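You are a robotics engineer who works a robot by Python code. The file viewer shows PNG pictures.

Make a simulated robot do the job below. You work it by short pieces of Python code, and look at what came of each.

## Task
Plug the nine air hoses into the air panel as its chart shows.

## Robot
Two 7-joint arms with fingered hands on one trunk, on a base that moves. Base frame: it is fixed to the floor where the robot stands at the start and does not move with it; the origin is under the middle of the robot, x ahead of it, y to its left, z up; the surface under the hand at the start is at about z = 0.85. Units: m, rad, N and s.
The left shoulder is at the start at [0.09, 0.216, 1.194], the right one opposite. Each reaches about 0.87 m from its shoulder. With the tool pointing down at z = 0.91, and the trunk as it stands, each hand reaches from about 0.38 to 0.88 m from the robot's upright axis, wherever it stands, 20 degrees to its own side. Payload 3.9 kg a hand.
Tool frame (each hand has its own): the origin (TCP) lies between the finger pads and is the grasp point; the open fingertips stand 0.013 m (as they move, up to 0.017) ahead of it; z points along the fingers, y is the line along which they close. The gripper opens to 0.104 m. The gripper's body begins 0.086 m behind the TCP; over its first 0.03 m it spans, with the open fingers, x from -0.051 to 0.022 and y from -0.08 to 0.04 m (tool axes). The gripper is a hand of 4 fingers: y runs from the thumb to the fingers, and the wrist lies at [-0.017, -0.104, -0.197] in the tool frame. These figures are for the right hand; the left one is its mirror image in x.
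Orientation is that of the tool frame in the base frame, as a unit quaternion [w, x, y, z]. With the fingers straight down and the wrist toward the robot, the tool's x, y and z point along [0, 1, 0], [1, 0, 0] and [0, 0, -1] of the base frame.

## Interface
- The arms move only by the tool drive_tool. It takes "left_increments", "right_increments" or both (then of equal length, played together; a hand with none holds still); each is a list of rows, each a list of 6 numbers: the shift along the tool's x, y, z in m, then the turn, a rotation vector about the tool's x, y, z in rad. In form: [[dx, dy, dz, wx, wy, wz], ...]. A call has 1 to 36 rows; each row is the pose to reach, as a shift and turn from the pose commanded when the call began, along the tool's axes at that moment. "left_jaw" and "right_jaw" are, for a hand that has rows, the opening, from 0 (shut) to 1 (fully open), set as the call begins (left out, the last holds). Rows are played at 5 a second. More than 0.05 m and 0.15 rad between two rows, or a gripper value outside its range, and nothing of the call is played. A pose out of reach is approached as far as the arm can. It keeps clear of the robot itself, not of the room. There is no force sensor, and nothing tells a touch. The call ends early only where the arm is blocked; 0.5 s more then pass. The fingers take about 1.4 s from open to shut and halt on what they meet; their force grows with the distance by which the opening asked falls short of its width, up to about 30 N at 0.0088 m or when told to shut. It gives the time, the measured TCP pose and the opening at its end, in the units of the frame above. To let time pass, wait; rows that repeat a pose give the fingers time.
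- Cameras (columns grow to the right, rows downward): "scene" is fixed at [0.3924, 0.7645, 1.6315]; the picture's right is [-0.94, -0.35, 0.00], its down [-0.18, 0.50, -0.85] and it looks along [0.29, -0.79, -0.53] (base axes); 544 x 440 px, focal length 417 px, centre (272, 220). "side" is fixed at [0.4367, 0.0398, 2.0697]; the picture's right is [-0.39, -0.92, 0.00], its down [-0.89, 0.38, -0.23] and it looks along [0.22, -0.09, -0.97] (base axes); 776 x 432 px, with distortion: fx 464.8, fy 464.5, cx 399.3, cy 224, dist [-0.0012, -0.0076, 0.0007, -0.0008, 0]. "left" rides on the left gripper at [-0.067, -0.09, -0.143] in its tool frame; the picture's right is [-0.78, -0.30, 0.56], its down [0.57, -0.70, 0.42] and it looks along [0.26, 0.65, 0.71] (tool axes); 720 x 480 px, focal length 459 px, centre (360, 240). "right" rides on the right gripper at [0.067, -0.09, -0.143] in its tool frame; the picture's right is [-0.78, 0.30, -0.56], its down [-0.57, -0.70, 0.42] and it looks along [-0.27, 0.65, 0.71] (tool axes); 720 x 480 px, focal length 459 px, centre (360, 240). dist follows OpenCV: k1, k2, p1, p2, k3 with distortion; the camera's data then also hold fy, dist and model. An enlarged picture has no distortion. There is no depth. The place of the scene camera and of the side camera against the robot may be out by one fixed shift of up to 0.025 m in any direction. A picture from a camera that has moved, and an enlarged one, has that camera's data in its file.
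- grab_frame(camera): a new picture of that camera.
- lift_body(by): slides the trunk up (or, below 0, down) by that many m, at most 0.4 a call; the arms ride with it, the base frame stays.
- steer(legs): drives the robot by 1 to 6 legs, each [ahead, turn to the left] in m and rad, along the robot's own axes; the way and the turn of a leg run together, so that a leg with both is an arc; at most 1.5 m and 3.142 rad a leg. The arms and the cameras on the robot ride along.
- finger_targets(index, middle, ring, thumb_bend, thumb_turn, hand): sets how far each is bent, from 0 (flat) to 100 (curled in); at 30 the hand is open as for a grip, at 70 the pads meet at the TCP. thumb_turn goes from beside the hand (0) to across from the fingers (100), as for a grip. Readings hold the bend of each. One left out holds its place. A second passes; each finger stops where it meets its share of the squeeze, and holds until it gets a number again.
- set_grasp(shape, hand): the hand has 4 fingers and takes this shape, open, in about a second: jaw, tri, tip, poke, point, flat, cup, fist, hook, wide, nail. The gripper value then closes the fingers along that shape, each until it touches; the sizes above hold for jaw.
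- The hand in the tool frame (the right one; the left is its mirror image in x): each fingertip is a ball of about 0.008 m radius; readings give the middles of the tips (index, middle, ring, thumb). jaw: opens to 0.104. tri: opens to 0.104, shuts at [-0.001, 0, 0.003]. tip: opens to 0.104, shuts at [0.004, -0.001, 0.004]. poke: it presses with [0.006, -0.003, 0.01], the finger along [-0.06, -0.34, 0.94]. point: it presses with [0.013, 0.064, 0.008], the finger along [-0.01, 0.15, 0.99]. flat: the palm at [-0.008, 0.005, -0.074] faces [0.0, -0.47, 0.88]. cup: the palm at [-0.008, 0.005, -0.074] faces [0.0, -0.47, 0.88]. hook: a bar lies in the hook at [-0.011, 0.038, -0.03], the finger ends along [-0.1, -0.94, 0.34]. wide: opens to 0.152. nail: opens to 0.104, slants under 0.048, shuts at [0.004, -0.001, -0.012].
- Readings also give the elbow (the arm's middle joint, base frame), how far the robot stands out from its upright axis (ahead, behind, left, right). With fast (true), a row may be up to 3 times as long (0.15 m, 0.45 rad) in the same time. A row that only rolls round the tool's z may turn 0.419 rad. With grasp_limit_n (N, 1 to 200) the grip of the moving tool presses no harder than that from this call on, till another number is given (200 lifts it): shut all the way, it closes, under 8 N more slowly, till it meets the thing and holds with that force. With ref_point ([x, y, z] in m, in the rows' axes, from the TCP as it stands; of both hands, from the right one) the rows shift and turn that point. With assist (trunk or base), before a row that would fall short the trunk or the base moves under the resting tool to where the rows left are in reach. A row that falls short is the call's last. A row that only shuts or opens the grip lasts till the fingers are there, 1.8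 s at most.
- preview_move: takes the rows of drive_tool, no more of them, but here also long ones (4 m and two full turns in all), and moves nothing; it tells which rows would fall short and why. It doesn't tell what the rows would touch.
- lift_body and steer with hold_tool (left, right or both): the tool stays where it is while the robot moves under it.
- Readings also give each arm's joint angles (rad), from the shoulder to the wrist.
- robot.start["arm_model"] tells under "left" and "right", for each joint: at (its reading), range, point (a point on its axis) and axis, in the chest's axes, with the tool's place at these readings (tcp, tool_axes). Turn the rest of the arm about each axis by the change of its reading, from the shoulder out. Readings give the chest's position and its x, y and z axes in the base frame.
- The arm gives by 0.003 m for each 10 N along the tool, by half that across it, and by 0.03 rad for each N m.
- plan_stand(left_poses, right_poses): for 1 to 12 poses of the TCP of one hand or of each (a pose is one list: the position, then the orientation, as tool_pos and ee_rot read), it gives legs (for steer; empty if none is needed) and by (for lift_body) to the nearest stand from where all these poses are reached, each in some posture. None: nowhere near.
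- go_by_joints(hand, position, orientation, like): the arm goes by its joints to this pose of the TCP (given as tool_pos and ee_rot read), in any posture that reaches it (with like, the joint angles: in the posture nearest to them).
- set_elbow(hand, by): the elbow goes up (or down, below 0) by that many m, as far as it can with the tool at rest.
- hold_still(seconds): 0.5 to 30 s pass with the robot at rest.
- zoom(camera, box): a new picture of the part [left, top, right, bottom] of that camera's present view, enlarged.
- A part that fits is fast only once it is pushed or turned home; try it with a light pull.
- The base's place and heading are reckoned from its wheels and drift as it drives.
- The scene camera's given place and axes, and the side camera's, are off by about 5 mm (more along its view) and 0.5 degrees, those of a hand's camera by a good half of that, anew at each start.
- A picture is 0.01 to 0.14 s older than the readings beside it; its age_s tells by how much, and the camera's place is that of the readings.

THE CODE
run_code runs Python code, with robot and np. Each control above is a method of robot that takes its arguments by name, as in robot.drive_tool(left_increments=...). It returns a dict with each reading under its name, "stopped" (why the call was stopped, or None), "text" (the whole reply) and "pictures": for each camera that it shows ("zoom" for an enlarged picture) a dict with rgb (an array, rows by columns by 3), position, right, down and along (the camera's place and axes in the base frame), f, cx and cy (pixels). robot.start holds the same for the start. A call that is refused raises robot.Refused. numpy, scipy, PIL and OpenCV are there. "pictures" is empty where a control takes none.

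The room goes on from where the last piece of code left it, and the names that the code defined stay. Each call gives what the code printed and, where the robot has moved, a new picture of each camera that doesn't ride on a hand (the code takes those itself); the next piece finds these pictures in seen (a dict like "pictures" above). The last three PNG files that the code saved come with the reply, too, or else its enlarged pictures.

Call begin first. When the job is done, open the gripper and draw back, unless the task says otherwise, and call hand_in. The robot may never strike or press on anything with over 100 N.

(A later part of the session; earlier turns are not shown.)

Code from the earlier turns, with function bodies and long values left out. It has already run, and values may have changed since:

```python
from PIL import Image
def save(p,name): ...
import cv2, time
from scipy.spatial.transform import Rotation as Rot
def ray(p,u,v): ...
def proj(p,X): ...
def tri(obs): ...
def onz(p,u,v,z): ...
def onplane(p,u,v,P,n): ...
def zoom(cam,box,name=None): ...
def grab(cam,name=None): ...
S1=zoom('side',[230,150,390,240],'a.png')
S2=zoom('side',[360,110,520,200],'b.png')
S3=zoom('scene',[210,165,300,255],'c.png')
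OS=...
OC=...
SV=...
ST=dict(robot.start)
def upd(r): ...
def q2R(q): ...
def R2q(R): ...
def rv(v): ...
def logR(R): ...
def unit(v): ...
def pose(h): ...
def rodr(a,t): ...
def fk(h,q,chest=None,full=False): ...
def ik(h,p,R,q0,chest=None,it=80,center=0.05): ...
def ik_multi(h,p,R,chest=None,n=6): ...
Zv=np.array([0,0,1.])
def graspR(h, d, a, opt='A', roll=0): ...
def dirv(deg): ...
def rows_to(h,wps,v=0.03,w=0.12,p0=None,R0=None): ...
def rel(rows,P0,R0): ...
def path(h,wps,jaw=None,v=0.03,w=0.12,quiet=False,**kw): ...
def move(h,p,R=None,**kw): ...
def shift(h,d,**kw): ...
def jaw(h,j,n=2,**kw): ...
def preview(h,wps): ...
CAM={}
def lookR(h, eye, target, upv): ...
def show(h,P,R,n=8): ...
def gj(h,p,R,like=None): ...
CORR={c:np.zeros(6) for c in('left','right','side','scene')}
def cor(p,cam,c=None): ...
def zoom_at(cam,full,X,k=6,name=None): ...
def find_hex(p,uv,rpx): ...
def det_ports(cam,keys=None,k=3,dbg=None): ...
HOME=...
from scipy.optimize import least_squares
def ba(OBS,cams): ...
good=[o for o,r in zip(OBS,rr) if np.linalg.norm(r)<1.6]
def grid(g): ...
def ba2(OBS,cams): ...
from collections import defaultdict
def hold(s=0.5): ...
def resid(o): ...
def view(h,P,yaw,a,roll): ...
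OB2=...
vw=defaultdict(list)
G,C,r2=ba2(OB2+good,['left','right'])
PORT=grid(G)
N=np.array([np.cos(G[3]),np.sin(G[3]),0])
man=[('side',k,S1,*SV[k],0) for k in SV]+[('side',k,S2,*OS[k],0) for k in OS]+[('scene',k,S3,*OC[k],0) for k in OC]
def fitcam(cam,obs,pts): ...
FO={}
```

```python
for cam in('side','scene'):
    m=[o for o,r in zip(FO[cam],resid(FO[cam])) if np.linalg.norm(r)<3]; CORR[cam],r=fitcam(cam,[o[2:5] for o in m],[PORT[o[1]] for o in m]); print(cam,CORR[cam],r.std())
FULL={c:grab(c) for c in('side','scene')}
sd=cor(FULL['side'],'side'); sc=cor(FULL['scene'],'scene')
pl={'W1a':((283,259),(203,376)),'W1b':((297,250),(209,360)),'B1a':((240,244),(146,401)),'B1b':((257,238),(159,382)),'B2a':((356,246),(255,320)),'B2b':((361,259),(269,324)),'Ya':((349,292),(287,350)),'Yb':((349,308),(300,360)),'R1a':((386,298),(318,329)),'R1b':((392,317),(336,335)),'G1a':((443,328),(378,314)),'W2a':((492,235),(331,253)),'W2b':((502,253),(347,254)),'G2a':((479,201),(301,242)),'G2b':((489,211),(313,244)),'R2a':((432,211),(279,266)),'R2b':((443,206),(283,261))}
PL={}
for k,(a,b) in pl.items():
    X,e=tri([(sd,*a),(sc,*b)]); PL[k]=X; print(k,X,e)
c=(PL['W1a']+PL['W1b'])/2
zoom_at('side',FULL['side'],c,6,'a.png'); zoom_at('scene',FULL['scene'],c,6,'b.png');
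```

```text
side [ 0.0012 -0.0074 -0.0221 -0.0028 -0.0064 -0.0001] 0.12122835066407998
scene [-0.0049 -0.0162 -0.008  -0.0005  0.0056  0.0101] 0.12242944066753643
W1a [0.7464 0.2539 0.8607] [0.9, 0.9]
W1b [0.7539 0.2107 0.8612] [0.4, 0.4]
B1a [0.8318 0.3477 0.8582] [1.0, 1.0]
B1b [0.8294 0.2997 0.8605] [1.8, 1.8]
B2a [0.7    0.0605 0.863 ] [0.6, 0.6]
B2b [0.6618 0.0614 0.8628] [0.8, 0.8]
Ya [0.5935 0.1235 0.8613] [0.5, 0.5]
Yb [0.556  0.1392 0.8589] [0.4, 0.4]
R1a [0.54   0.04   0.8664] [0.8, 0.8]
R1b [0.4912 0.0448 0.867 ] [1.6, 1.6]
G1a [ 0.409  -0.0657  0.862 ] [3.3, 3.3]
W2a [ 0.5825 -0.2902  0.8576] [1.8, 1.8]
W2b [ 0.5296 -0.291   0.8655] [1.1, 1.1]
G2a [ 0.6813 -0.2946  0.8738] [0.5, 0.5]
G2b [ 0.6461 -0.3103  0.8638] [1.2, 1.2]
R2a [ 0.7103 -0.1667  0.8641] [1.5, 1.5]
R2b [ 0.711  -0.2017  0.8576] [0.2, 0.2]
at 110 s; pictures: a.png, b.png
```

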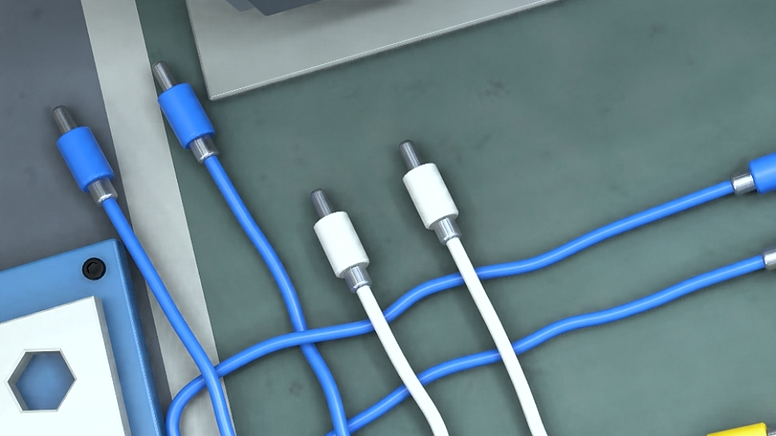

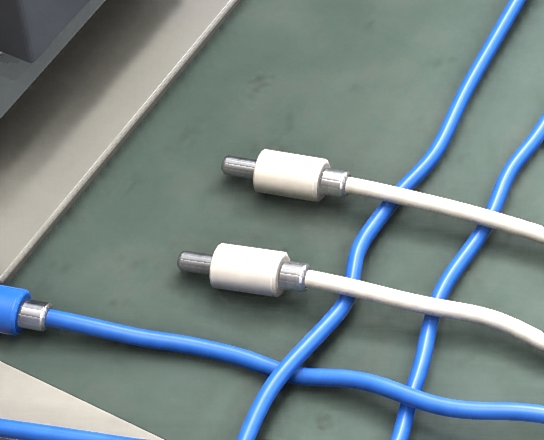

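```python
from scipy.ndimage import map_coordinates
DIM=dict(rb=0.009,lb=0.013,rs=0.0035,ls=0.014,rf=0.005,lf=0.010)
def segs(D): return [(-D['lb']-D['lf'],-D['lb'],D['rf']),(-D['lb'],D['lb'],D['rb']),(D['lb'],D['lb']+D['ls'],D['rs'])]
def contour_spec():
    sp=[]
    for si,n in((0,4),(1,12),(2,7)):
        for t in np.linspace(0.15,0.85,n):
            for sg in(-1,1): sp.append((si,0,t,sg))
    for si,e,n in((1,0,24),(1,1,24),(2,1,12),(0,0,12)):
        for a in np.arange(n)*2*np.pi/n+0.1: sp.append((si,1,e,a))
    return np.array(sp)
SP=contour_spec()
def cpoints(p,c,d,D=None):
    D=D or DIM; S=np.array(segs(D))[SP[:,0].astype(int)]; o=p['position']
    v=o-c; vp=v-d*(v@d); dist=np.linalg.norm(vp); e1=vp/dist; e2=np.cross(d,e1)
    s=S[:,0]+(S[:,1]-S[:,0])*SP[:,2]; r=S[:,2]; side=SP[:,1]==0
    ang=np.where(side,SP[:,3]*np.arccos(np.clip(r/dist,0,1)),SP[:,3])
    rr=np.where(side,r,r-0.0003)
    rad=np.cos(ang)[:,None]*e1+np.sin(ang)[:,None]*e2
    X=c+s[:,None]*d+rr[:,None]*rad
    tan=np.where(side[:,None],d,np.cross(d,rad))
    return X,tan,s,rad
def visible(p,c,d,X,s,D=None,occ=None):
    D=D or DIM; o=p['position']; u=o-X; u/=np.linalg.norm(u,axis=1)[:,None]; vis=np.ones(len(X),bool)
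    for t in np.r_[np.arange(0.0008,0.01,0.0007),np.arange(0.01,0.05,0.002)]:
        Y=X+u*t-c; a=Y@d; rad=np.linalg.norm(Y-a[:,None]*d,axis=1)
        for s0,s1,r in segs(D): vis&=~((a>s0+0.0001)&(a<s1-0.0001)&(rad<r-0.0004))
    for Cc,r in (occ or []):
        w=Cc-X; t=np.clip((w*u).sum(1),0,None); vis&=np.linalg.norm(w-u*t[:,None],axis=1)>r
    return vis
def prep(p):
    if '_img' not in p:
        sg=max(0.8,p['f']/460*0.25)
        p['_img']=cv2.GaussianBlur(np.asarray(p['rgb']).astype('float32'),(0,0),sg)
    return p['_img']
def perp(d):
    a=unit(np.cross(d,Zv if abs(d[2])<0.9 else [1,0,0])); return a,np.cross(a,d)
def fit_plug(pics,c,d,ranges=(0.003,0.002,0.0012,0.0007,0.0005),dims=False,prior=(0.004,0.15),occ=None,zfix=None):
    c0=np.array(c,float); d0=unit(d); c=c0.copy(); d=d0.copy(); D=dict(DIM); dk=list(D)
    for rg in ranges:
        M=[]
        for p in pics:
            img=prep(p); H,W=img.shape[:2]; X,tan,s,rad=cpoints(p,c,d,D); vis=visible(p,c,d,X,s,D,occ)
            uv=proj(p,X); tt=proj(p,X+tan*1e-4)-uv; ln=np.linalg.norm(tt,axis=1); tt/=ln[:,None]+1e-9; nn=np.c_[-tt[:,1],tt[:,0]]
            mpp=((c-p['position'])@p['along'])/p['f']; n=max(2,int(rg/mpp*2)); offs=np.arange(-n-2,n+3)*0.5
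            vis&=(uv[:,0]>3)&(uv[:,0]<W-3)&(uv[:,1]>3)&(uv[:,1]<H-3)
            prof=0
            for k in(-1,0,1):
                Q=uv[:,None,:]+nn[:,None,:]*offs[None,:,None]+k*tt[:,None,:]*0.0004/mpp-0.5
                prof=prof+np.stack([map_coordinates(img[...,ch],[Q[...,1],Q[...,0]],order=1,mode='nearest') for ch in range(3)],-1)/3
            g=np.linalg.norm(prof[:,4:]-prof[:,:-4],axis=2); of=offs[2:-2]
            sc=np.sqrt(g)*np.exp(-0.5*(of*mpp/(rg*1.0))**2); j=sc.argmax(1); gm=g[np.arange(len(j)),j]
            ok=vis&(gm>6)&(j>0)&(j<len(of)-1)
            M.append((p,ok,uv+nn*of[j][:,None],nn,mpp,np.clip(gm/30,0.3,1)))
        a,b=perp(d)
        def un(x):
            DD=dict(D)
            if dims: DD={k:D[k]+x[5+i] for i,k in enumerate(dk)}
            return c+x[:3],unit(d+(a*x[3]+b*x[4])*50),DD
        def res(x):
            cc,dd,DD=un(x); r=[]
            for p,ok,tg,nn,mpp,w in M: r.append((((proj(p,cpoints(p,cc,dd,DD)[0])-tg)*nn).sum(1)*mpp*w)[ok]/(rg/4))
            r+=[(cc-c0)/prior[0]*0.5,(dd-d0)/prior[1]*0.5]
            if zfix is not None: r+=[np.full(20,(cc[2]-zfix)/0.001),np.full(10,dd[2]/0.05)]
            return np.concatenate(r)
        s=least_squares(res,np.zeros(11 if dims else 5),loss='cauchy',x_scale=0.001,diff_step=None,max_nfev=20)
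        c,d,D=un(s.x)
    q=[]
    for p,ok,tg,nn,mpp,w in M:
        e=((proj(p,cpoints(p,c,d,D)[0])-tg)*nn).sum(1)*mpp; q.append((int((ok&(np.abs(e)<0.0003)).sum()),int(ok.sum())))
    return (c,d,D,q) if dims else (c,d,q)
def overlay(pics,plugs,name,half=0.04,px=330,marks=(),center=None,occ=None):
    tiles=[]
    for p in pics:
        c=plugs[0][0] if center is None else center
        uv=proj(p,c); h=half*p['f']/((c-p['position'])@p['along']); k=px/(2*h)
        A=np.array([[k,0,px/2-k*uv[0]+0.5*k-0.5],[0,k,px/2-k*uv[1]+0.5*k-0.5]])
        im=cv2.warpAffine(np.asarray(p['rgb']).astype('uint8'),A,(px,px),flags=cv2.INTER_AREA if k<1 else cv2.INTER_CUBIC)
        for cc,dd in plugs:
            X,tan,s,rad=cpoints(p,cc,dd); vis=visible(p,cc,dd,X,s,None,occ)
            for q in ((proj(p,X[vis])-uv)*k+px/2-0.5): cv2.circle(im,(int(round(q[0]*8)),int(round(q[1]*8))),8,(255,0,255),-1,cv2.LINE_AA,3)
        for X in marks:
            q=(proj(p,X)-uv)*k+px/2-0.5; cv2.drawMarker(im,(int(round(q[0])),int(round(q[1]))),(0,255,255),cv2.MARKER_CROSS,9,1)
        tiles.append(im)
    Image.fromarray(np.hstack(tiles)).save(name)
def shots(X,cams,k=None):
    out=[]
    for cam in cams:
        full=FULL[cam] if cam in FULL else grab(cam)
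        kk=6 if cam in FULL else float(np.clip(np.linalg.norm(X-full['position'])/0.2*2.0,1.5,6))
        z=zoom_at(cam,full,X,k or kk)
        if z is not None: z=cor(z,cam); z['cam']=cam; out.append(z)
    return out
ps=shots(PL['W1b'],['side','scene'])
c,d,D,q=fit_plug(ps,PL['W1b'],dirv(7),dims=True); print(c,d,D,q)
c,d,D,q=fit_plug(ps,c,d,dims=True); print(c,d,D,q)
overlay(ps,[(c,d)],'a.png')
ps=shots(PL['Ya'],['side','scene'])
c,d,D,q=fit_plug(ps,PL['Ya'],dirv(75),dims=True); c,d,D,q=fit_plug(ps,c,d,dims=True); print(c,d,D,q)
overlay(ps,[(c,d)],'b.png')
```

```text
[0.7523 0.2106 0.8605] [ 0.9962  0.0859 -0.0114] {'rb': np.float64(0.00784360989909395), 'lb': np.float64(0.012944190285524371), 'rs': np.float64(0.0015791401693508698), 'ls': np.float64(0.014551710340754033), 'rf': np.float64(0.003760271936267803), 'lf': np.float64(0.00859593586796284)} [(99, 99), (98, 98)]
[0.7522 0.2107 0.8606] [ 0.9965  0.0801 -0.0234] {'rb': np.float64(0.007855348990912716), 'lb': np.float64(0.012999212752561625), 'rs': np.float64(0.001588069317494586), 'ls': np.float64(0.014534276937797791), 'rf': np.float64(0.003910566091176128), 'lf': np.float64(0.010253395912712147)} [(97, 97), (91, 91)]
[0.5937 0.1243 0.8596] [0.1882 0.9819 0.0227] {'rb': np.float64(0.007809292471175167), 'lb': np.float64(0.013016779012494319), 'rs': np.float64(0.0019911137775655936), 'ls': np.float64(0.01472835608251216), 'rf': np.float64(0.0036602589389537533), 'lf': np.float64(0.009649477214388675)} [(99, 99), (95, 95)]
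at 110 s; pictures: a.png, b.png
```

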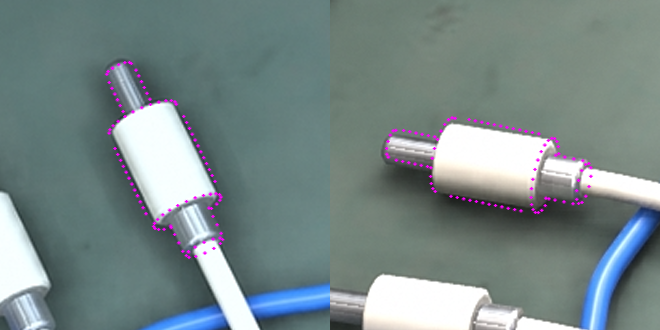

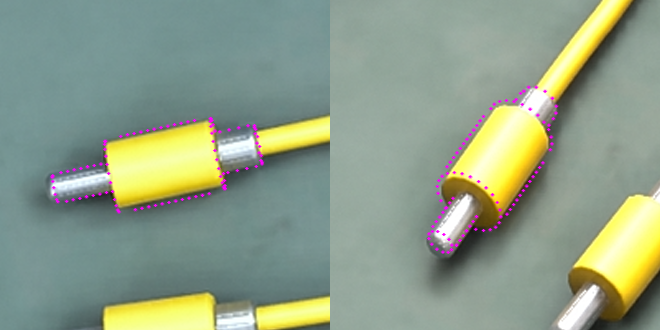

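```python
DIM.update(rb=0.008,lb=0.013,rs=0.003,ls=0.0145,rf=0.0044,lf=0.009)
import inspect
def pinch(h):
    f=np.array(ST[h+'_fingertips']); return (f[0]+f[3])/2, unit(f[0]-f[3])
jaw('left',0.16,4); print(ST['left_fingertips'],ST['left_gripper_width'],pinch('left'))
jaw('right',0.16,4); print(ST['right_fingertips'],ST['right_gripper_width'],pinch('right'))
PIN={h:pinch(h) for h in('left','right')}
def PF(h):
    o,y=PIN[h]; z=unit(Zv-y*y[2]); return np.column_stack([np.cross(y,z),y,z])
def gpose(h,c,d,a,opt='B',roll=0):
    R=graspR(h,d,a,opt,roll)@PF(h).T; return np.array(c)-R@PIN[h][0],R
Pc=np.array([0.55,0.2,1.25]); dd=unit([0.96,0.27,0])
move('left',*gpose('left',Pc,dd,0.8),v=0.04); hold(0.5)
p,R=pose('left'); Pc=p+R@PIN['left'][0]
def gridview(cam,Pc,e1,e2,name,k=3.5,ctr=None):
    z=cor(zoom_at(cam,FULL[cam] if cam in FULL else grab(cam),Pc if ctr is None else ctr,k),cam); im=np.asarray(z['rgb']).astype('uint8').copy()
    for s in(0,0.01,0.02,0.03):
        a,b=proj(z,Pc+e1*s-e2*0.02),proj(z,Pc+e1*s+e2*0.1); cv2.line(im,tuple(int(x) for x in a),tuple(int(x) for x in b),(255,0,0) if s==0 else (0,255,255),1)
    Image.fromarray(im).save(name)
gridview('scene',Pc,dd,Zv,'a.png',2.5,Pc+Zv*0.04-dd*0.06); gridview('side',Pc,dd,np.cross(dd,Zv),'b.png',4,Pc-dd*0.04)
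grab('left','c.png');
```

```text
[[-0.0085, 0.0146, 0.0045], [0.0104, -0.0028, -0.0459], [0.0299, -0.0064, -0.0543], [-0.0002, -0.0172, 0.0032]] 0.0147 (array([-0.0044, -0.0013,  0.0039]), array([-0.2523,  0.9668,  0.0395]))
[[0.0084, 0.0148, 0.0038], [-0.011, -0.004, -0.0449], [-0.0299, -0.0076, -0.0544], [0.0004, -0.0172, 0.0026]] 0.0132 (array([ 0.0044, -0.0012,  0.0032]), array([0.2424, 0.9695, 0.0364]))
left at [0.5485 0.1996 1.2494] err 6.8mm 0.009rad w 0.015 q [1.154, 1.85, -0.644, 2.37, 1.475, -0.714, -0.129]
at 116 s; pictures: scene, side, a.png, b.png, c.png
```

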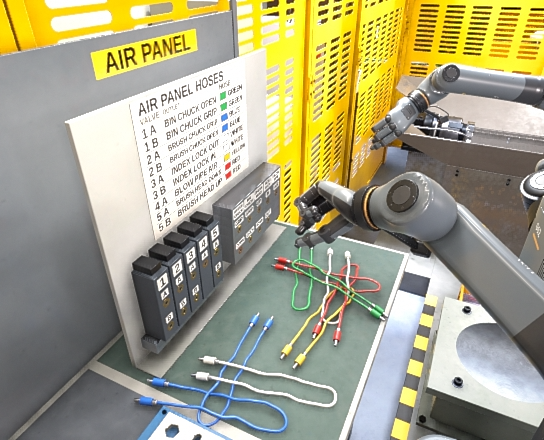

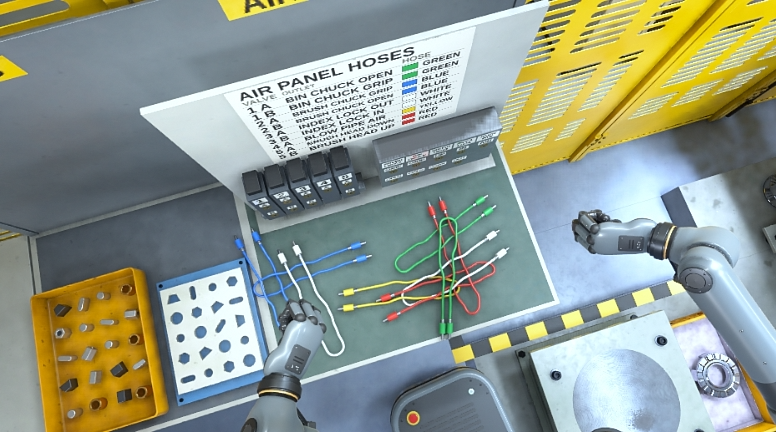

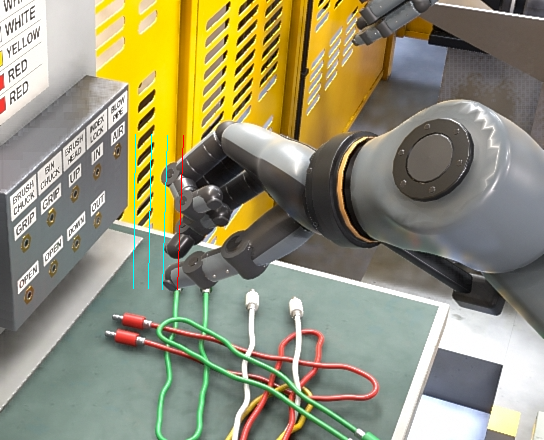

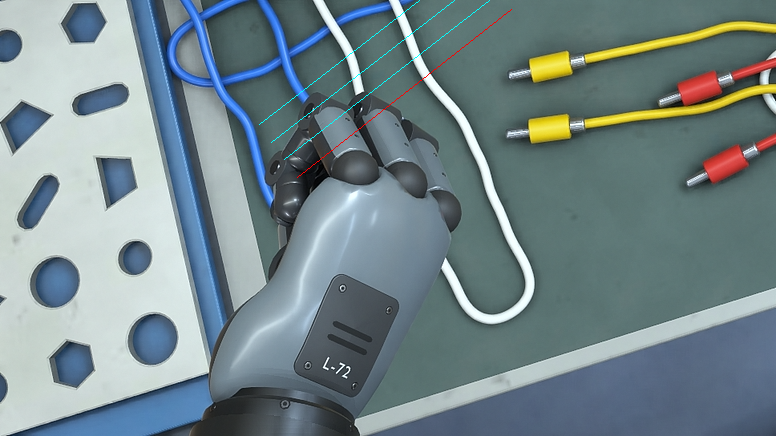

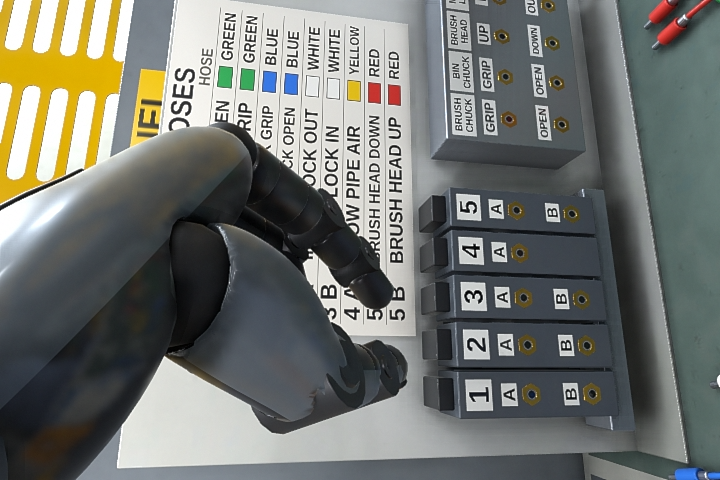

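```python
def cpose(h):
    p=grab(h); M=Rot.from_matrix(np.column_stack([p['right'],p['down'],p['along']])).as_matrix()
    R=M@Rot.from_matrix(CAM[h][1]).as_matrix().T; return np.array(p['position'])-R@CAM[h][0],R
pose0=lambda h:(np.array(ST[h+'_tool_pos'],float), q2R(ST[h+'_ee_rot']))
pose=cpose
def goto(h,p,R,via=(),tol=0.0006,n=3,v=0.035,w=0.13,quiet=False,**kw):
    rows=rows_to(h,list(via)+[(p,R)],v,w); P0,R0=pose(h)
    while rows:
        ch,rows=rows[:35],rows[35:]
        r=upd(robot.drive_tool(**{h+'_increments':rel(ch+([ch[-1]] if not rows else []),P0,R0)},**kw)); P0,R0=ch[-1]
        if r['stopped']: print('STOPPED',h,r['stopped'],r['text'][:300]); return False
    for i in range(n+1):
        P0,R0=pose(h); e=np.linalg.norm(p-P0); er=np.linalg.norm(logR(R0.T@R))
        if (e<tol and er<0.006) or i==n or e>0.02 or er>0.1: break
        r=upd(robot.drive_tool(**{h+'_increments':rel([(p,R)]*2,P0,R0)}))
    if not quiet or e>0.003: print(h,'at',P0,'err %.1fmm %.3frad'%(e*1000,er),'q',ST[h+'_joint angles'])
    return e<0.02 and er<0.1
src=None
def fit_plug(pics,c,d,ranges=(0.003,0.002,0.0012,0.0007,0.0005),prior=(0.004,0.15),occ=None,zfix=None):
    c0=np.array(c,float); d0=unit(d); c=c0.copy(); d=d0.copy()
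    for rg in ranges:
        M=[]
        for p in pics:
            img=prep(p); H,W=img.shape[:2]; X,tan,s,rad=cpoints(p,c,d); vis=visible(p,c,d,X,s,None,occ)
            uv=proj(p,X); tt=proj(p,X+tan*1e-4)-uv; ln=np.linalg.norm(tt,axis=1); tt/=ln[:,None]+1e-9; nn=np.c_[-tt[:,1],tt[:,0]]
            mpp=((c-p['position'])@p['along'])/p['f']; n=max(3,int(rg/mpp*2)); kk=max(2,int(round(0.0003/mpp*2))); offs=np.arange(-n-kk,n+kk+1)*0.5
            vis&=(uv[:,0]>3)&(uv[:,0]<W-3)&(uv[:,1]>3)&(uv[:,1]<H-3)
            prof=0
            for k in(-1,0,1):
                Q=uv[:,None,:]+nn[:,None,:]*offs[None,:,None]+k*tt[:,None,:]*0.0004/mpp-0.5
                prof=prof+np.stack([map_coordinates(img[...,ch],[Q[...,1],Q[...,0]],order=1,mode='nearest') for ch in range(3)],-1)/3
            df=prof[:,2*kk:]-prof[:,:-2*kk]; mu=df.mean(2); g=np.sqrt(mu**2*1.5+4*((df-mu[...,None])**2).sum(2)); of=offs[kk:-kk]
            lm=np.zeros_like(g,bool); lm[:,1:-1]=(g[:,1:-1]>=g[:,:-2])&(g[:,1:-1]>g[:,2:])
            sc=np.sqrt(np.minimum(g,np.where(SP[:,0]==1,150,40)[:,None]))*np.exp(-0.5*(of*mpp/rg)**2)*lm; j=sc.argmax(1); gm=g[np.arange(len(j)),j]
            ok=vis&(gm>8)&(sc.max(1)>0)
            M.append((p,ok,uv+nn*of[j][:,None],nn,mpp,np.clip(gm/40,0.3,1)*np.where(SP[:,0]==1,1,0.7)))
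        a,b=perp(d)
        def un(x): return c+x[:3],unit(d+(a*x[3]+b*x[4])*50)
        def res(x):
            cc,dd=un(x); r=[]
            for p,ok,tg,nn,mpp,w in M: r.append((((proj(p,cpoints(p,cc,dd)[0])-tg)*nn).sum(1)*mpp*w)[ok]/(rg/4))
            r+=[(cc-c0)/prior[0]*0.5,(dd-d0)/prior[1]*0.5]
            if zfix is not None: r+=[np.full(20,(cc[2]-zfix)/0.002),np.full(10,dd[2]/0.1)]
            return np.concatenate(r)
        s=least_squares(res,np.zeros(5),loss='cauchy',x_scale=0.001,max_nfev=20)
        c,d=un(s.x)
    q=[]
    for p,ok,tg,nn,mpp,w in M:
        e=((proj(p,cpoints(p,c,d)[0])-tg)*nn).sum(1)*mpp; q.append((int((ok&(np.abs(e)<0.00025)).sum()),int(ok.sum())))
    return c,d,q
ps=shots(PL['W1b'],['side','scene']); c,d,q=fit_plug(ps,PL['W1b'],dirv(5)); print(c,d,q)
A=0.85
dh=unit([d[0],d[1],0])
jaw('left',0.29)
goto('left',*gpose('left',c-dh*0.003+Zv*0.04,dh,A))
pl_=shots(c,['left']); c2,d2,q=fit_plug(pl_,c,d,zfix=c[2]); print(c2,d2,q)
c3,d3,q=fit_plug(pl_,c2,d2); print(c3,d3,q)
overlay(pl_+ps,[(c2,d2)],'a.png'); grab('left','b.png');
```

```text
[0.7522 0.2106 0.8603] [ 0.992   0.1197 -0.0391] [(41, 57), (52, 76)]
left at [0.7473 0.2091 0.9085] err 3.2mm 0.008rad q [0.888, 1.082, -1.162, 1.562, 0.949, -0.126, -0.501]
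[0.7536 0.2112 0.8617] [ 0.9904  0.1377 -0.0153] [(57, 65)]
[0.7523 0.2115 0.8623] [ 0.9906  0.1344 -0.0239] [(55, 64)]
at 122 s; pictures: scene, side, a.png, b.png
```

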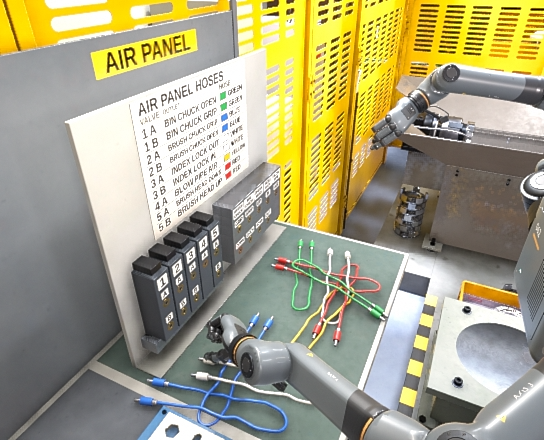

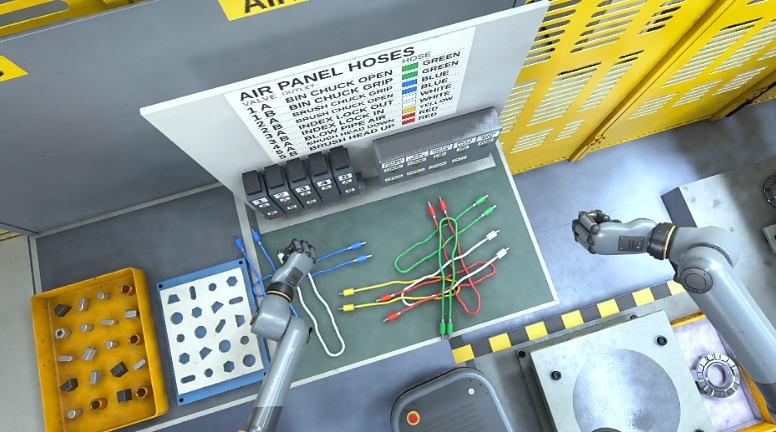

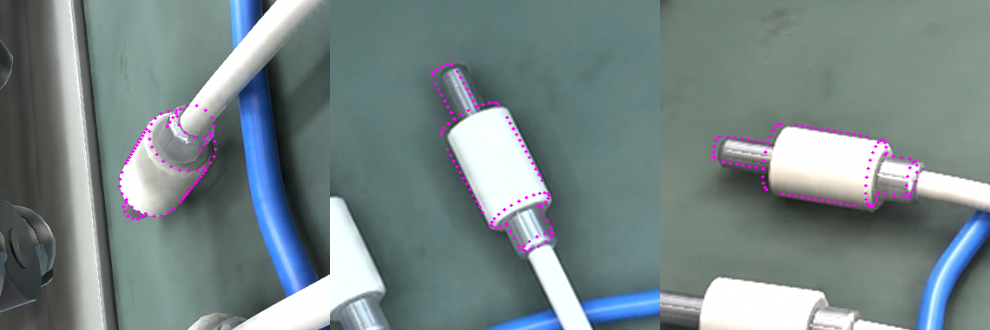

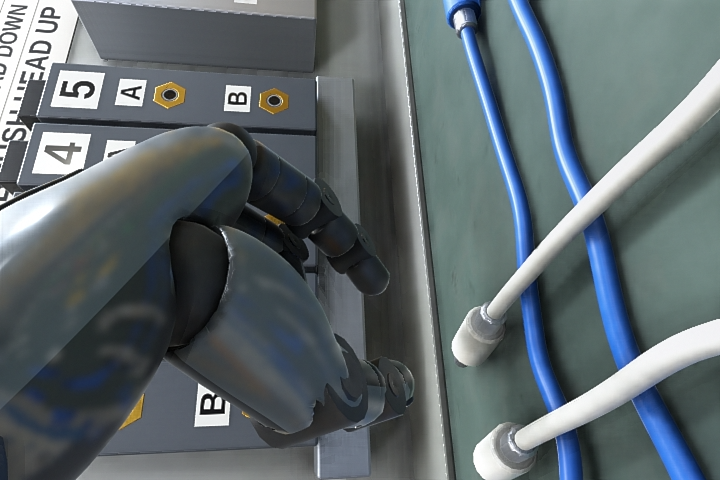

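```python
h='left'; pt,Rt=gpose('left',c-dh*0.003+Zv*0.04,dh,A)
for i in range(5):
    P0,R0=pose(h); print(ST['t'],(pt-P0)*1000,logR(R0.T@Rt),(pose0(h)[0]-P0)*1000,ST['left_joint angles'],ST['chest position'])
    if i in(0,3): hold(1.0)
    else: upd(robot.drive_tool(**{h+'_increments':rel([(pt,Rt)]*3,P0,R0)}))
P0,R0=pose(h); print((pt-P0)*1000)
Image.new('RGB',(8,8)).save('a.png')
```

```text
121.7 [ 1.968   1.1922 -2.2328] [-0.0032 -0.007  -0.0019] [-0.4268 -0.79   -1.0813] [0.888, 1.082, -1.162, 1.562, 0.949, -0.126, -0.501] [-0.0003, -0.0007, 1.1738]
122.7 [ 1.8549  1.0788 -1.7925] [-0.0031 -0.0072 -0.0017] [-0.3399 -0.7033 -1.041 ] [0.888, 1.082, -1.162, 1.562, 0.949, -0.124, -0.501] [-0.0002, -0.0008, 1.1738]
124.0 [0.9642 0.6708 1.1274] [-0.0046  0.0029 -0.0013] [-1.1306 -0.3113 -1.321 ] [0.909, 1.082, -1.19, 1.552, 0.976, -0.115, -0.506] [-0.0002, -0.0008, 1.1738]
124.7 [-1.2675 -0.4408 -0.8104] [0.0012 0.0019 0.006 ] [-1.3623 -2.8229 -0.8588] [0.916, 1.084, -1.196, 1.55, 0.986, -0.105, -0.508] [-0.0002, -0.0008, 1.1738]
125.7 [-1.2727 -0.5634 -0.6963] [0.001  0.0019 0.0058] [-1.3675 -2.7455 -0.8448] [0.915, 1.084, -1.196, 1.55, 0.986, -0.105, -0.508] [-0.0001, -0.0008, 1.1738]
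[1.2959 1.2344 0.7692]
at 126 s; pictures: scene, side, a.png
```

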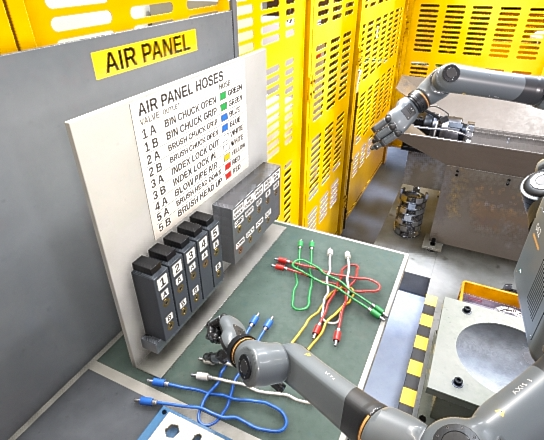

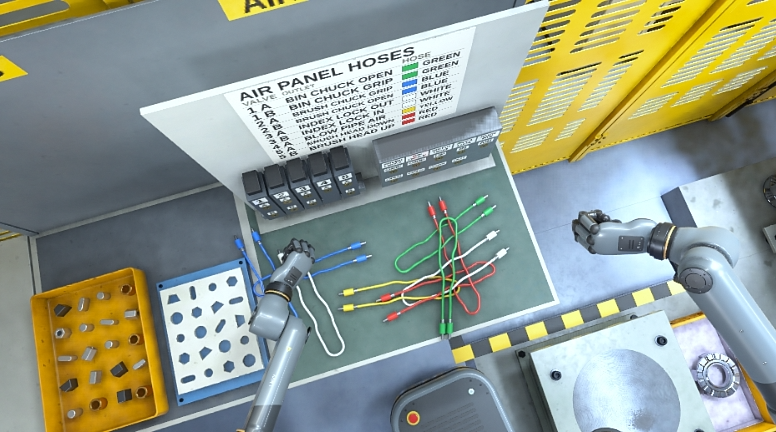

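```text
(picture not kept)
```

```python
h='left'; P00,R00=pose0(h); pc0=pose(h)[0]; pf0,Rf0=fk(h,ST[h+'_joint angles']); base=None
def port_px(k):
    full=grab(h); z=zoom(h,[200,40,380,160]); zc=cor(z,h); uv=proj(zc,PORT[k]); dist=(PORT[k]-zc['position'])@zc['along']
    b=find_hex(z,uv,0.0052*z['f']/dist); return np.array(b[1:3])*dist/z['f']*1000,(uv-b[1:3])*dist/z['f']*1000
for st in [0,1,1,1,1,-1,-1,-1,-1,0,0]:
    upd(robot.drive_tool(left_increments=[list(R00.T@np.array([0,0,st*0.001]))+[0,0,0]]*2))
    a,b=port_px('5B'); base=a if base is None else base
    P1,R1=pose0(h); Pc,Rc=pose(h); pf,Rf=fk(h,ST[h+'_joint angles'])
    print(st,'img',np.round(a-base,2),'res',np.round(b,2),'tool',np.round((P1-P00)*1000,1),np.round(logR(R00.T@R1)*1000,1),'cam',np.round((Pc-pc0)*1000,1),np.round(logR(R00.T@Rc)*1000,1),'fk',np.round((pf-pf0)*1000,1),np.round(logR(Rf0.T@Rf)*1000,1))
Image.new('RGB',(8,8)).save('a.png')
```

```text
0 img [0. 0.] res [0.36 0.16] tool [ 0.1 -0.2  0.1] [-1.  -0.2 -2.6] cam [ 0.1 -0.1  0.1] [-1.1 -1.9 -1.6] fk [0.1 0.  0. ] [0. 0. 0.]
1 img [ 0.87 -0.55] res [ 0.02 -0.22] tool [1.8 0.8 1.1] [-1.  -0.2 -2.6] cam [ 1.3 -0.3  0.9] [-0.7 -2.4 -1.6] fk [ 1.3 -0.7  1.5] [-2.2  0.9  0.2]
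1 img [ 2.02 -0.3 ] res [ 0.67 -0.21] tool [1.2 1.  2.1] [0. 0. 0.] cam [1.2 0.8 2.2] [-4.1 -2.7  0. ] fk [0.1 0.1 2.6] [-2.5  1.1 -0.8]
1 img [ 3.3  -0.33] res [ 0.93 -0.3 ] tool [1.4 0.4 4.5] [-4.1 -2.5  0.1] cam [0.9 0.9 3.5] [-3.1 -1.7 -1.6] fk [0.5 0.4 3.7] [-1.7  0.5 -1.7]
1 img [ 4.03 -0.78] res [2.08 0.43] tool [-0.1  2.5  4.6] [-1.5 -2.1 -0.9] cam [0.4 1.6 5. ] [-3.8 -0.7 -1.7] fk [0.6 2.  5. ] [-1.3  2.4 -1.2]
-1 img [ 2.82 -2.03] res [ 2.46 -0.18] tool [2.6 3.  3.6] [-1.5 -2.1 -0.9] cam [2.2 1.5 4.8] [-2.3 -1.2 -2. ] fk [1.3 1.4 2.9] [-1.5 -0.3 -1.1]
-1 img [ 2.92 -1.39] res [-0.24  0.68] tool [0.9 1.4 3.3] [-1.5 -2.1 -0.9] cam [0.6 1.4 2.2] [-2.4 -1.5 -0.3] fk [0.3 1.5 2.1] [-0.1 -0.7 -0.3]
-1 img [ 1.4  -1.28] res [0.96 0.55] tool [ 2.4 -0.3  1.6] [-1.5 -2.1 -0.9] cam [0.8 0.9 1.7] [-3.2 -2.5 -2. ] fk [1.5 0.6 2. ] [-2.   2.1 -0.4]
-1 img [-0.34 -1.91] res [0.94 0.64] tool [ 1.5  1.9 -1.1] [-1.5 -2.1 -0.9] cam [1.  1.  0.3] [-1.6 -1.1 -1.5] fk [ 0.7  1.7 -1. ] [-0.8 -0.7 -1. ]
0 img [-0.3  -2.01] res [1.06 0.72] tool [ 1.6  1.9 -0.9] [-1.5 -2.1 -0.9] cam [1.1 1.  0.5] [-1.5 -0.9 -1.4] fk [1.2 1.2 0.3] [-1.8  1.  -0.7]
0 img [-0.2  -2.04] res [1.07 0.79] tool [ 1.6  1.9 -0.8] [-1.5 -2.1 -0.9] cam [1.1 0.9 0.6] [-1.5 -0.8 -1.3] fk [1.2 1.2 0.3] [-1.8  1.  -0.7]
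at 132 s; pictures: scene, side, a.png
```

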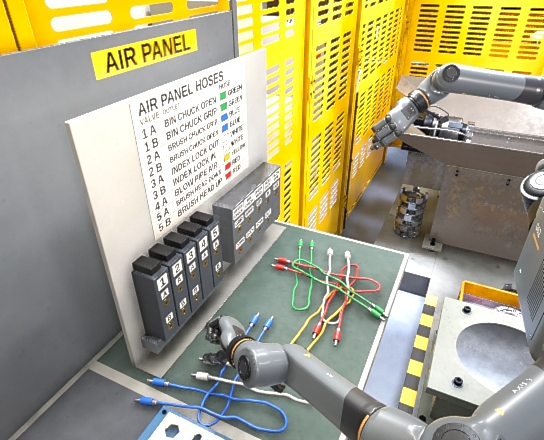

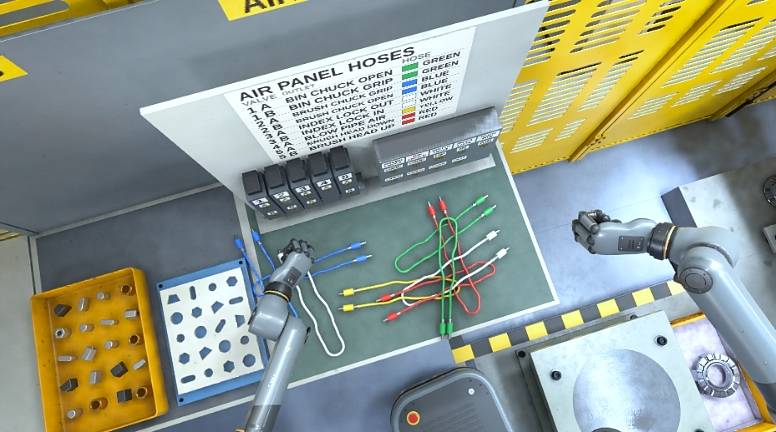

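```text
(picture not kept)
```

```python
def pose(h):
    p1,R1=pose0(h); p2,R2=cpose(h); return (p1+p2)/2,R1@rv(logR(R1.T@R2)/2)
def goto(h,p,R,via=(),tol=0.0013,n=2,v=0.035,w=0.13,quiet=False,**kw):
    rows=rows_to(h,list(via)+[(p,R)],v,w); P0,R0=pose(h)
    while rows:
        ch,rows=rows[:35],rows[35:]
        r=upd(robot.drive_tool(**{h+'_increments':rel(ch+([ch[-1]] if not rows else []),P0,R0)},**kw)); P0,R0=ch[-1]
        if r['stopped']: print('STOPPED',h,r['stopped'],r['text'][:300]); return False
    for i in range(n+1):
        P0,R0=pose(h); e=np.linalg.norm(p-P0); er=np.linalg.norm(logR(R0.T@R))
        if (e<tol and er<0.015) or i==n or e>0.02 or er>0.1: break
        g=1.0 if e>0.003 else 0.7
        r=upd(robot.drive_tool(**{h+'_increments':rel([(P0+(p-P0)*g,R if er>0.012 else R0)]*2,P0,R0)}))
    if not quiet or e>0.003: print(h,'at',P0,'err %.1fmm %.3frad'%(e*1000,er),'q',ST[h+'_joint angles'])
    return e<0.02 and er<0.1
def tips(h):
    p,R=pose(h); return p+np.array(ST[h+'_fingertips'])@R.T
cg=(c+c2)/2; dh=unit([d2[0],d2[1],0])
goto('left',*gpose('left',cg-dh*0.003+Zv*0.015,dh,A))
goto('left',*gpose('left',cg-dh*0.003+Zv*0.001,dh,A),v=0.005,n=1)
tp=tips('left'); print(tp,ST['left_fingertips'])
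pl_=shots(cg,['left','scene','side']); overlay(pl_,[(cg,d2)],'a.png',marks=[tp[0],tp[3]])
```

```text
left at [0.749  0.211  0.8823] err 1.2mm 0.008rad q [0.815, 1.021, -1.103, 1.515, 0.883, -0.127, -0.504]
left at [0.75   0.2109 0.8676] err 0.5mm 0.005rad q [0.824, 1.0, -1.138, 1.471, 0.906, -0.087, -0.515]
[[0.7541 0.1871 0.8641]
 [0.7212 0.2142 0.9048]
 [0.7258 0.2237 0.9236]
 [0.7458 0.2336 0.8596]] [[-0.0082, 0.0226, 0.0039], [0.0104, -0.0028, -0.0459], [0.0299, -0.0064, -0.0543], [-0.0005, -0.0242, 0.0036]]
at 135 s; pictures: scene, side, a.png
```

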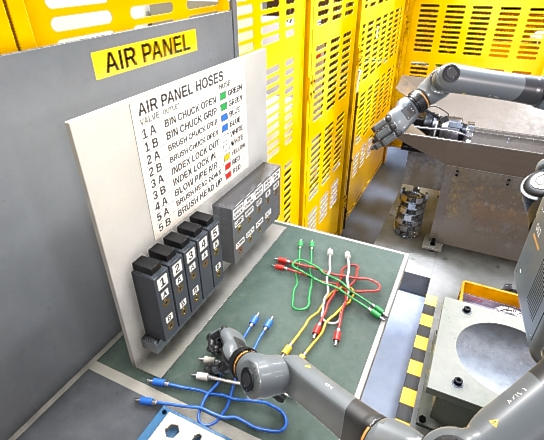

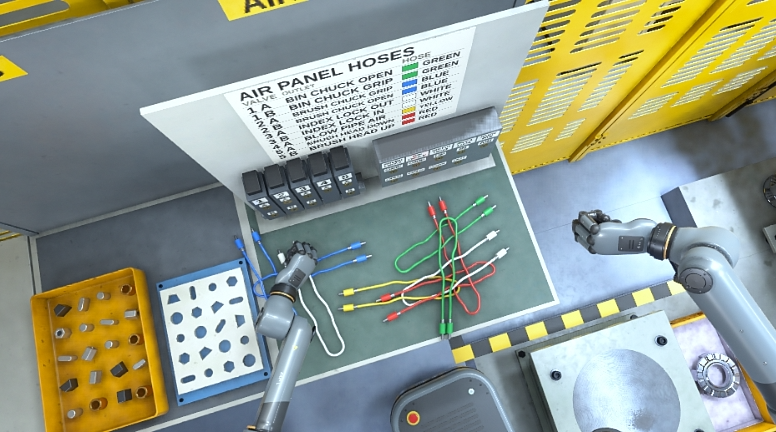

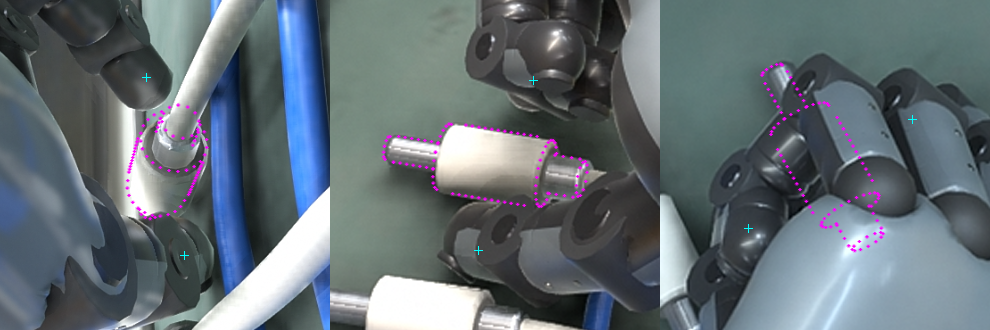

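```python
def fingocc(h):
    tp=tips(h); return [(t,0.0095) for t in tp]
r=jaw('left',0.0,6,grasp_limit_n=15); print(ST['left_fingertips'],ST['left_gripper_width'],ST['left_bend'])
tp=tips('left'); pl_=shots(cg,['left','scene']); overlay(pl_,[(cg,d2)],'a.png',marks=[tp[0],tp[3]])
p,R=pose('left'); goto('left',p+Zv*0.03,R,v=0.008,n=0); print(ST['left_fingertips'],ST['left_gripper_width'])
tp=tips('left'); cg2=cg+Zv*0.03; pl_=shots(cg2,['left','scene']); overlay(pl_,[(cg2,d2)],'b.png',marks=[tp[0],tp[3]])
```

```text
[[-0.0076, 0.0108, 0.0044], [0.0113, -0.0028, -0.0555], [0.0306, -0.0051, -0.0641], [0.0019, -0.0124, 0.0016]] 0.0105 [68.0, 100.0, 100.0, 65.0, 100.0]
left at [0.7505 0.21   0.8988] err 1.7mm 0.001rad q [0.864, 1.051, -1.138, 1.532, 0.927, -0.129, -0.489]
[[-0.0076, 0.0108, 0.0044], [0.0113, -0.0031, -0.0564], [0.0306, -0.0051, -0.0641], [0.0008, -0.0131, 0.0016]] 0.0105
at 138 s; pictures: scene, side, a.png, b.png
```

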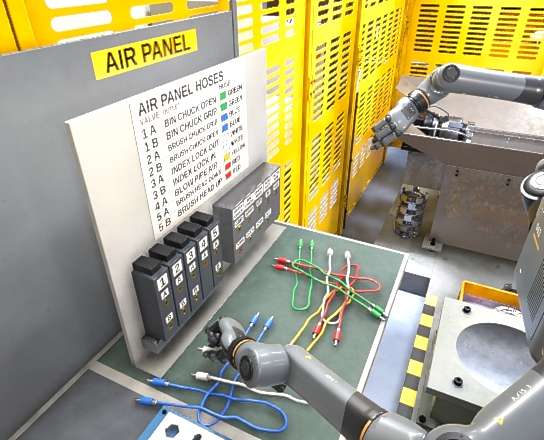

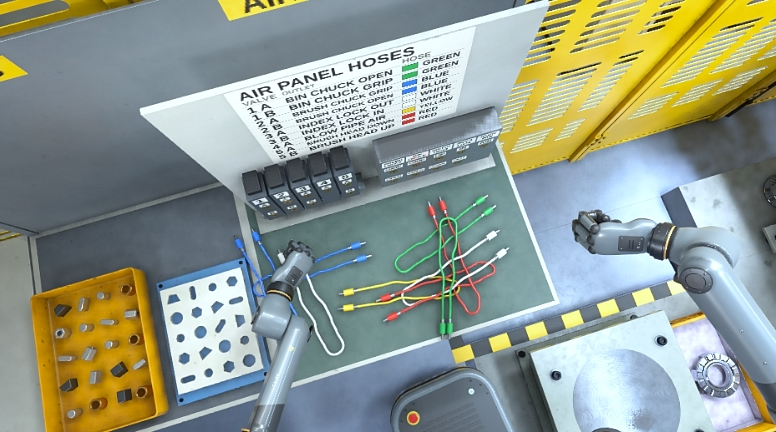

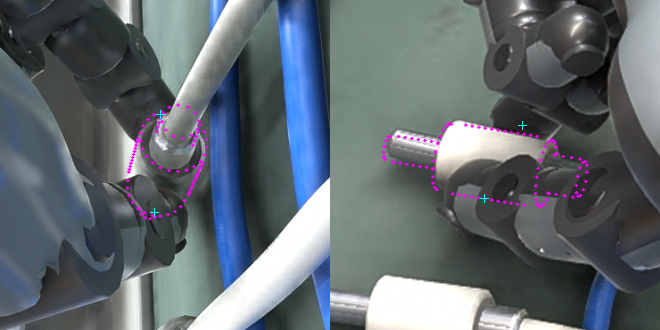

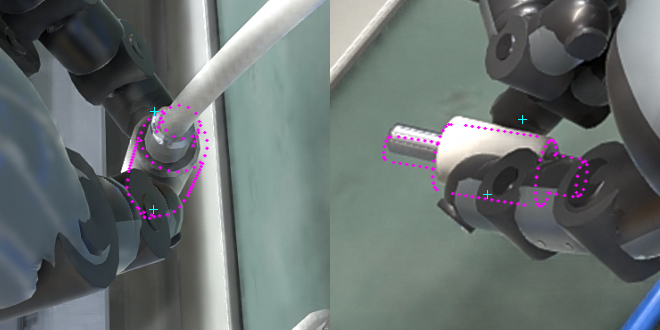

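```python
def obs_pose(h,X,yaw,a,dist=0.3,uv=None,roll=0):
    R=graspR(h,dirv(yaw),a,'B',roll); uv=uv or ((230,260) if h=='right' else (490,260))
    dc=unit([(uv[0]-360)/458.7,(uv[1]-240)/458.7,1]); dw=R@CAM[h][1]@dc
    eye=np.array(X)-dw*dist; return eye-R@CAM[h][0],R
def facedist(p): return (PORT['3B']-p)@N
def toolframe(h,c,d):
    p,R=pose(h); return R.T@(c-p),R.T@d
HELD={'left':toolframe('left',cg2,d2)}
def plugpose(h,c,d,roll=0):
    # tool pose that puts the held plug at c,d
    ct,dt=HELD[h]; d=unit(d); y=PIN[h][1]; y=unit(y-dt*(y@dt)); Mt=np.column_stack([dt,y,np.cross(dt,y)])
    R0=graspR(h,d,A,'B',roll); yw=R0[:,1]; Mw=np.column_stack([d,yw,np.cross(d,yw)])
    R=Mw@Mt.T; return np.array(c)-R@ct,R
TIPL=DIM['lb']+DIM['ls']
tgt=PORT['3B']-N*(TIPL+0.03)
goto('left',*plugpose('left',tgt,N),via=[(pose('left')[0]+np.array([0,0,0.05]),None)],v=0.02)
po,Ro=obs_pose('right',PORT['3B']-N*0.03,25,0.9,0.3); print(po,facedist(po),po+Ro@CAM['right'][0],ik('right',po,Ro,ST['right_joint angles']))
goto('right',po,Ro,n=0)
def held_world(h):
    p,R=pose(h); return p+R@HELD[h][0],R@HELD[h][1]
cw,dw=held_world('left'); ps=shots(cw,['left','right','scene','side'])
c,d,q=fit_plug(ps,cw,dw,occ=fingocc('left')); print(cw,dw,c,d,q)
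overlay(ps,[(c,d)],'a.png',px=300); grab('right','b.png');
```

```text
left at [0.7662 0.1257 0.9592] err 1.0mm 0.002rad q [1.126, 0.983, -1.14, 1.461, 1.881, -0.335, -1.384]
[0.7689 0.0397 1.0591] 0.047674516178783495 [ 0.6666 -0.1074  1.0952] (array([ 1.2153,  0.3976, -0.5531,  1.0824,  1.5023, -1.0575, -1.7266]), np.float64(4.869244488628783e-16), np.float64(0.7990357035209685))
right at [0.77   0.0399 1.0581] err 1.6mm 0.007rad q [1.37, 0.571, -0.944, 1.087, 1.887, -0.846, -1.754]
[0.7687 0.1259 0.9497] [ 0.9939 -0.1107 -0.0004] [0.7676 0.1246 0.9509] [ 0.9885 -0.1427 -0.0502] [(30, 42), (42, 47), (19, 29), (8, 11)]
at 145 s; pictures: scene, side, a.png, b.png
```

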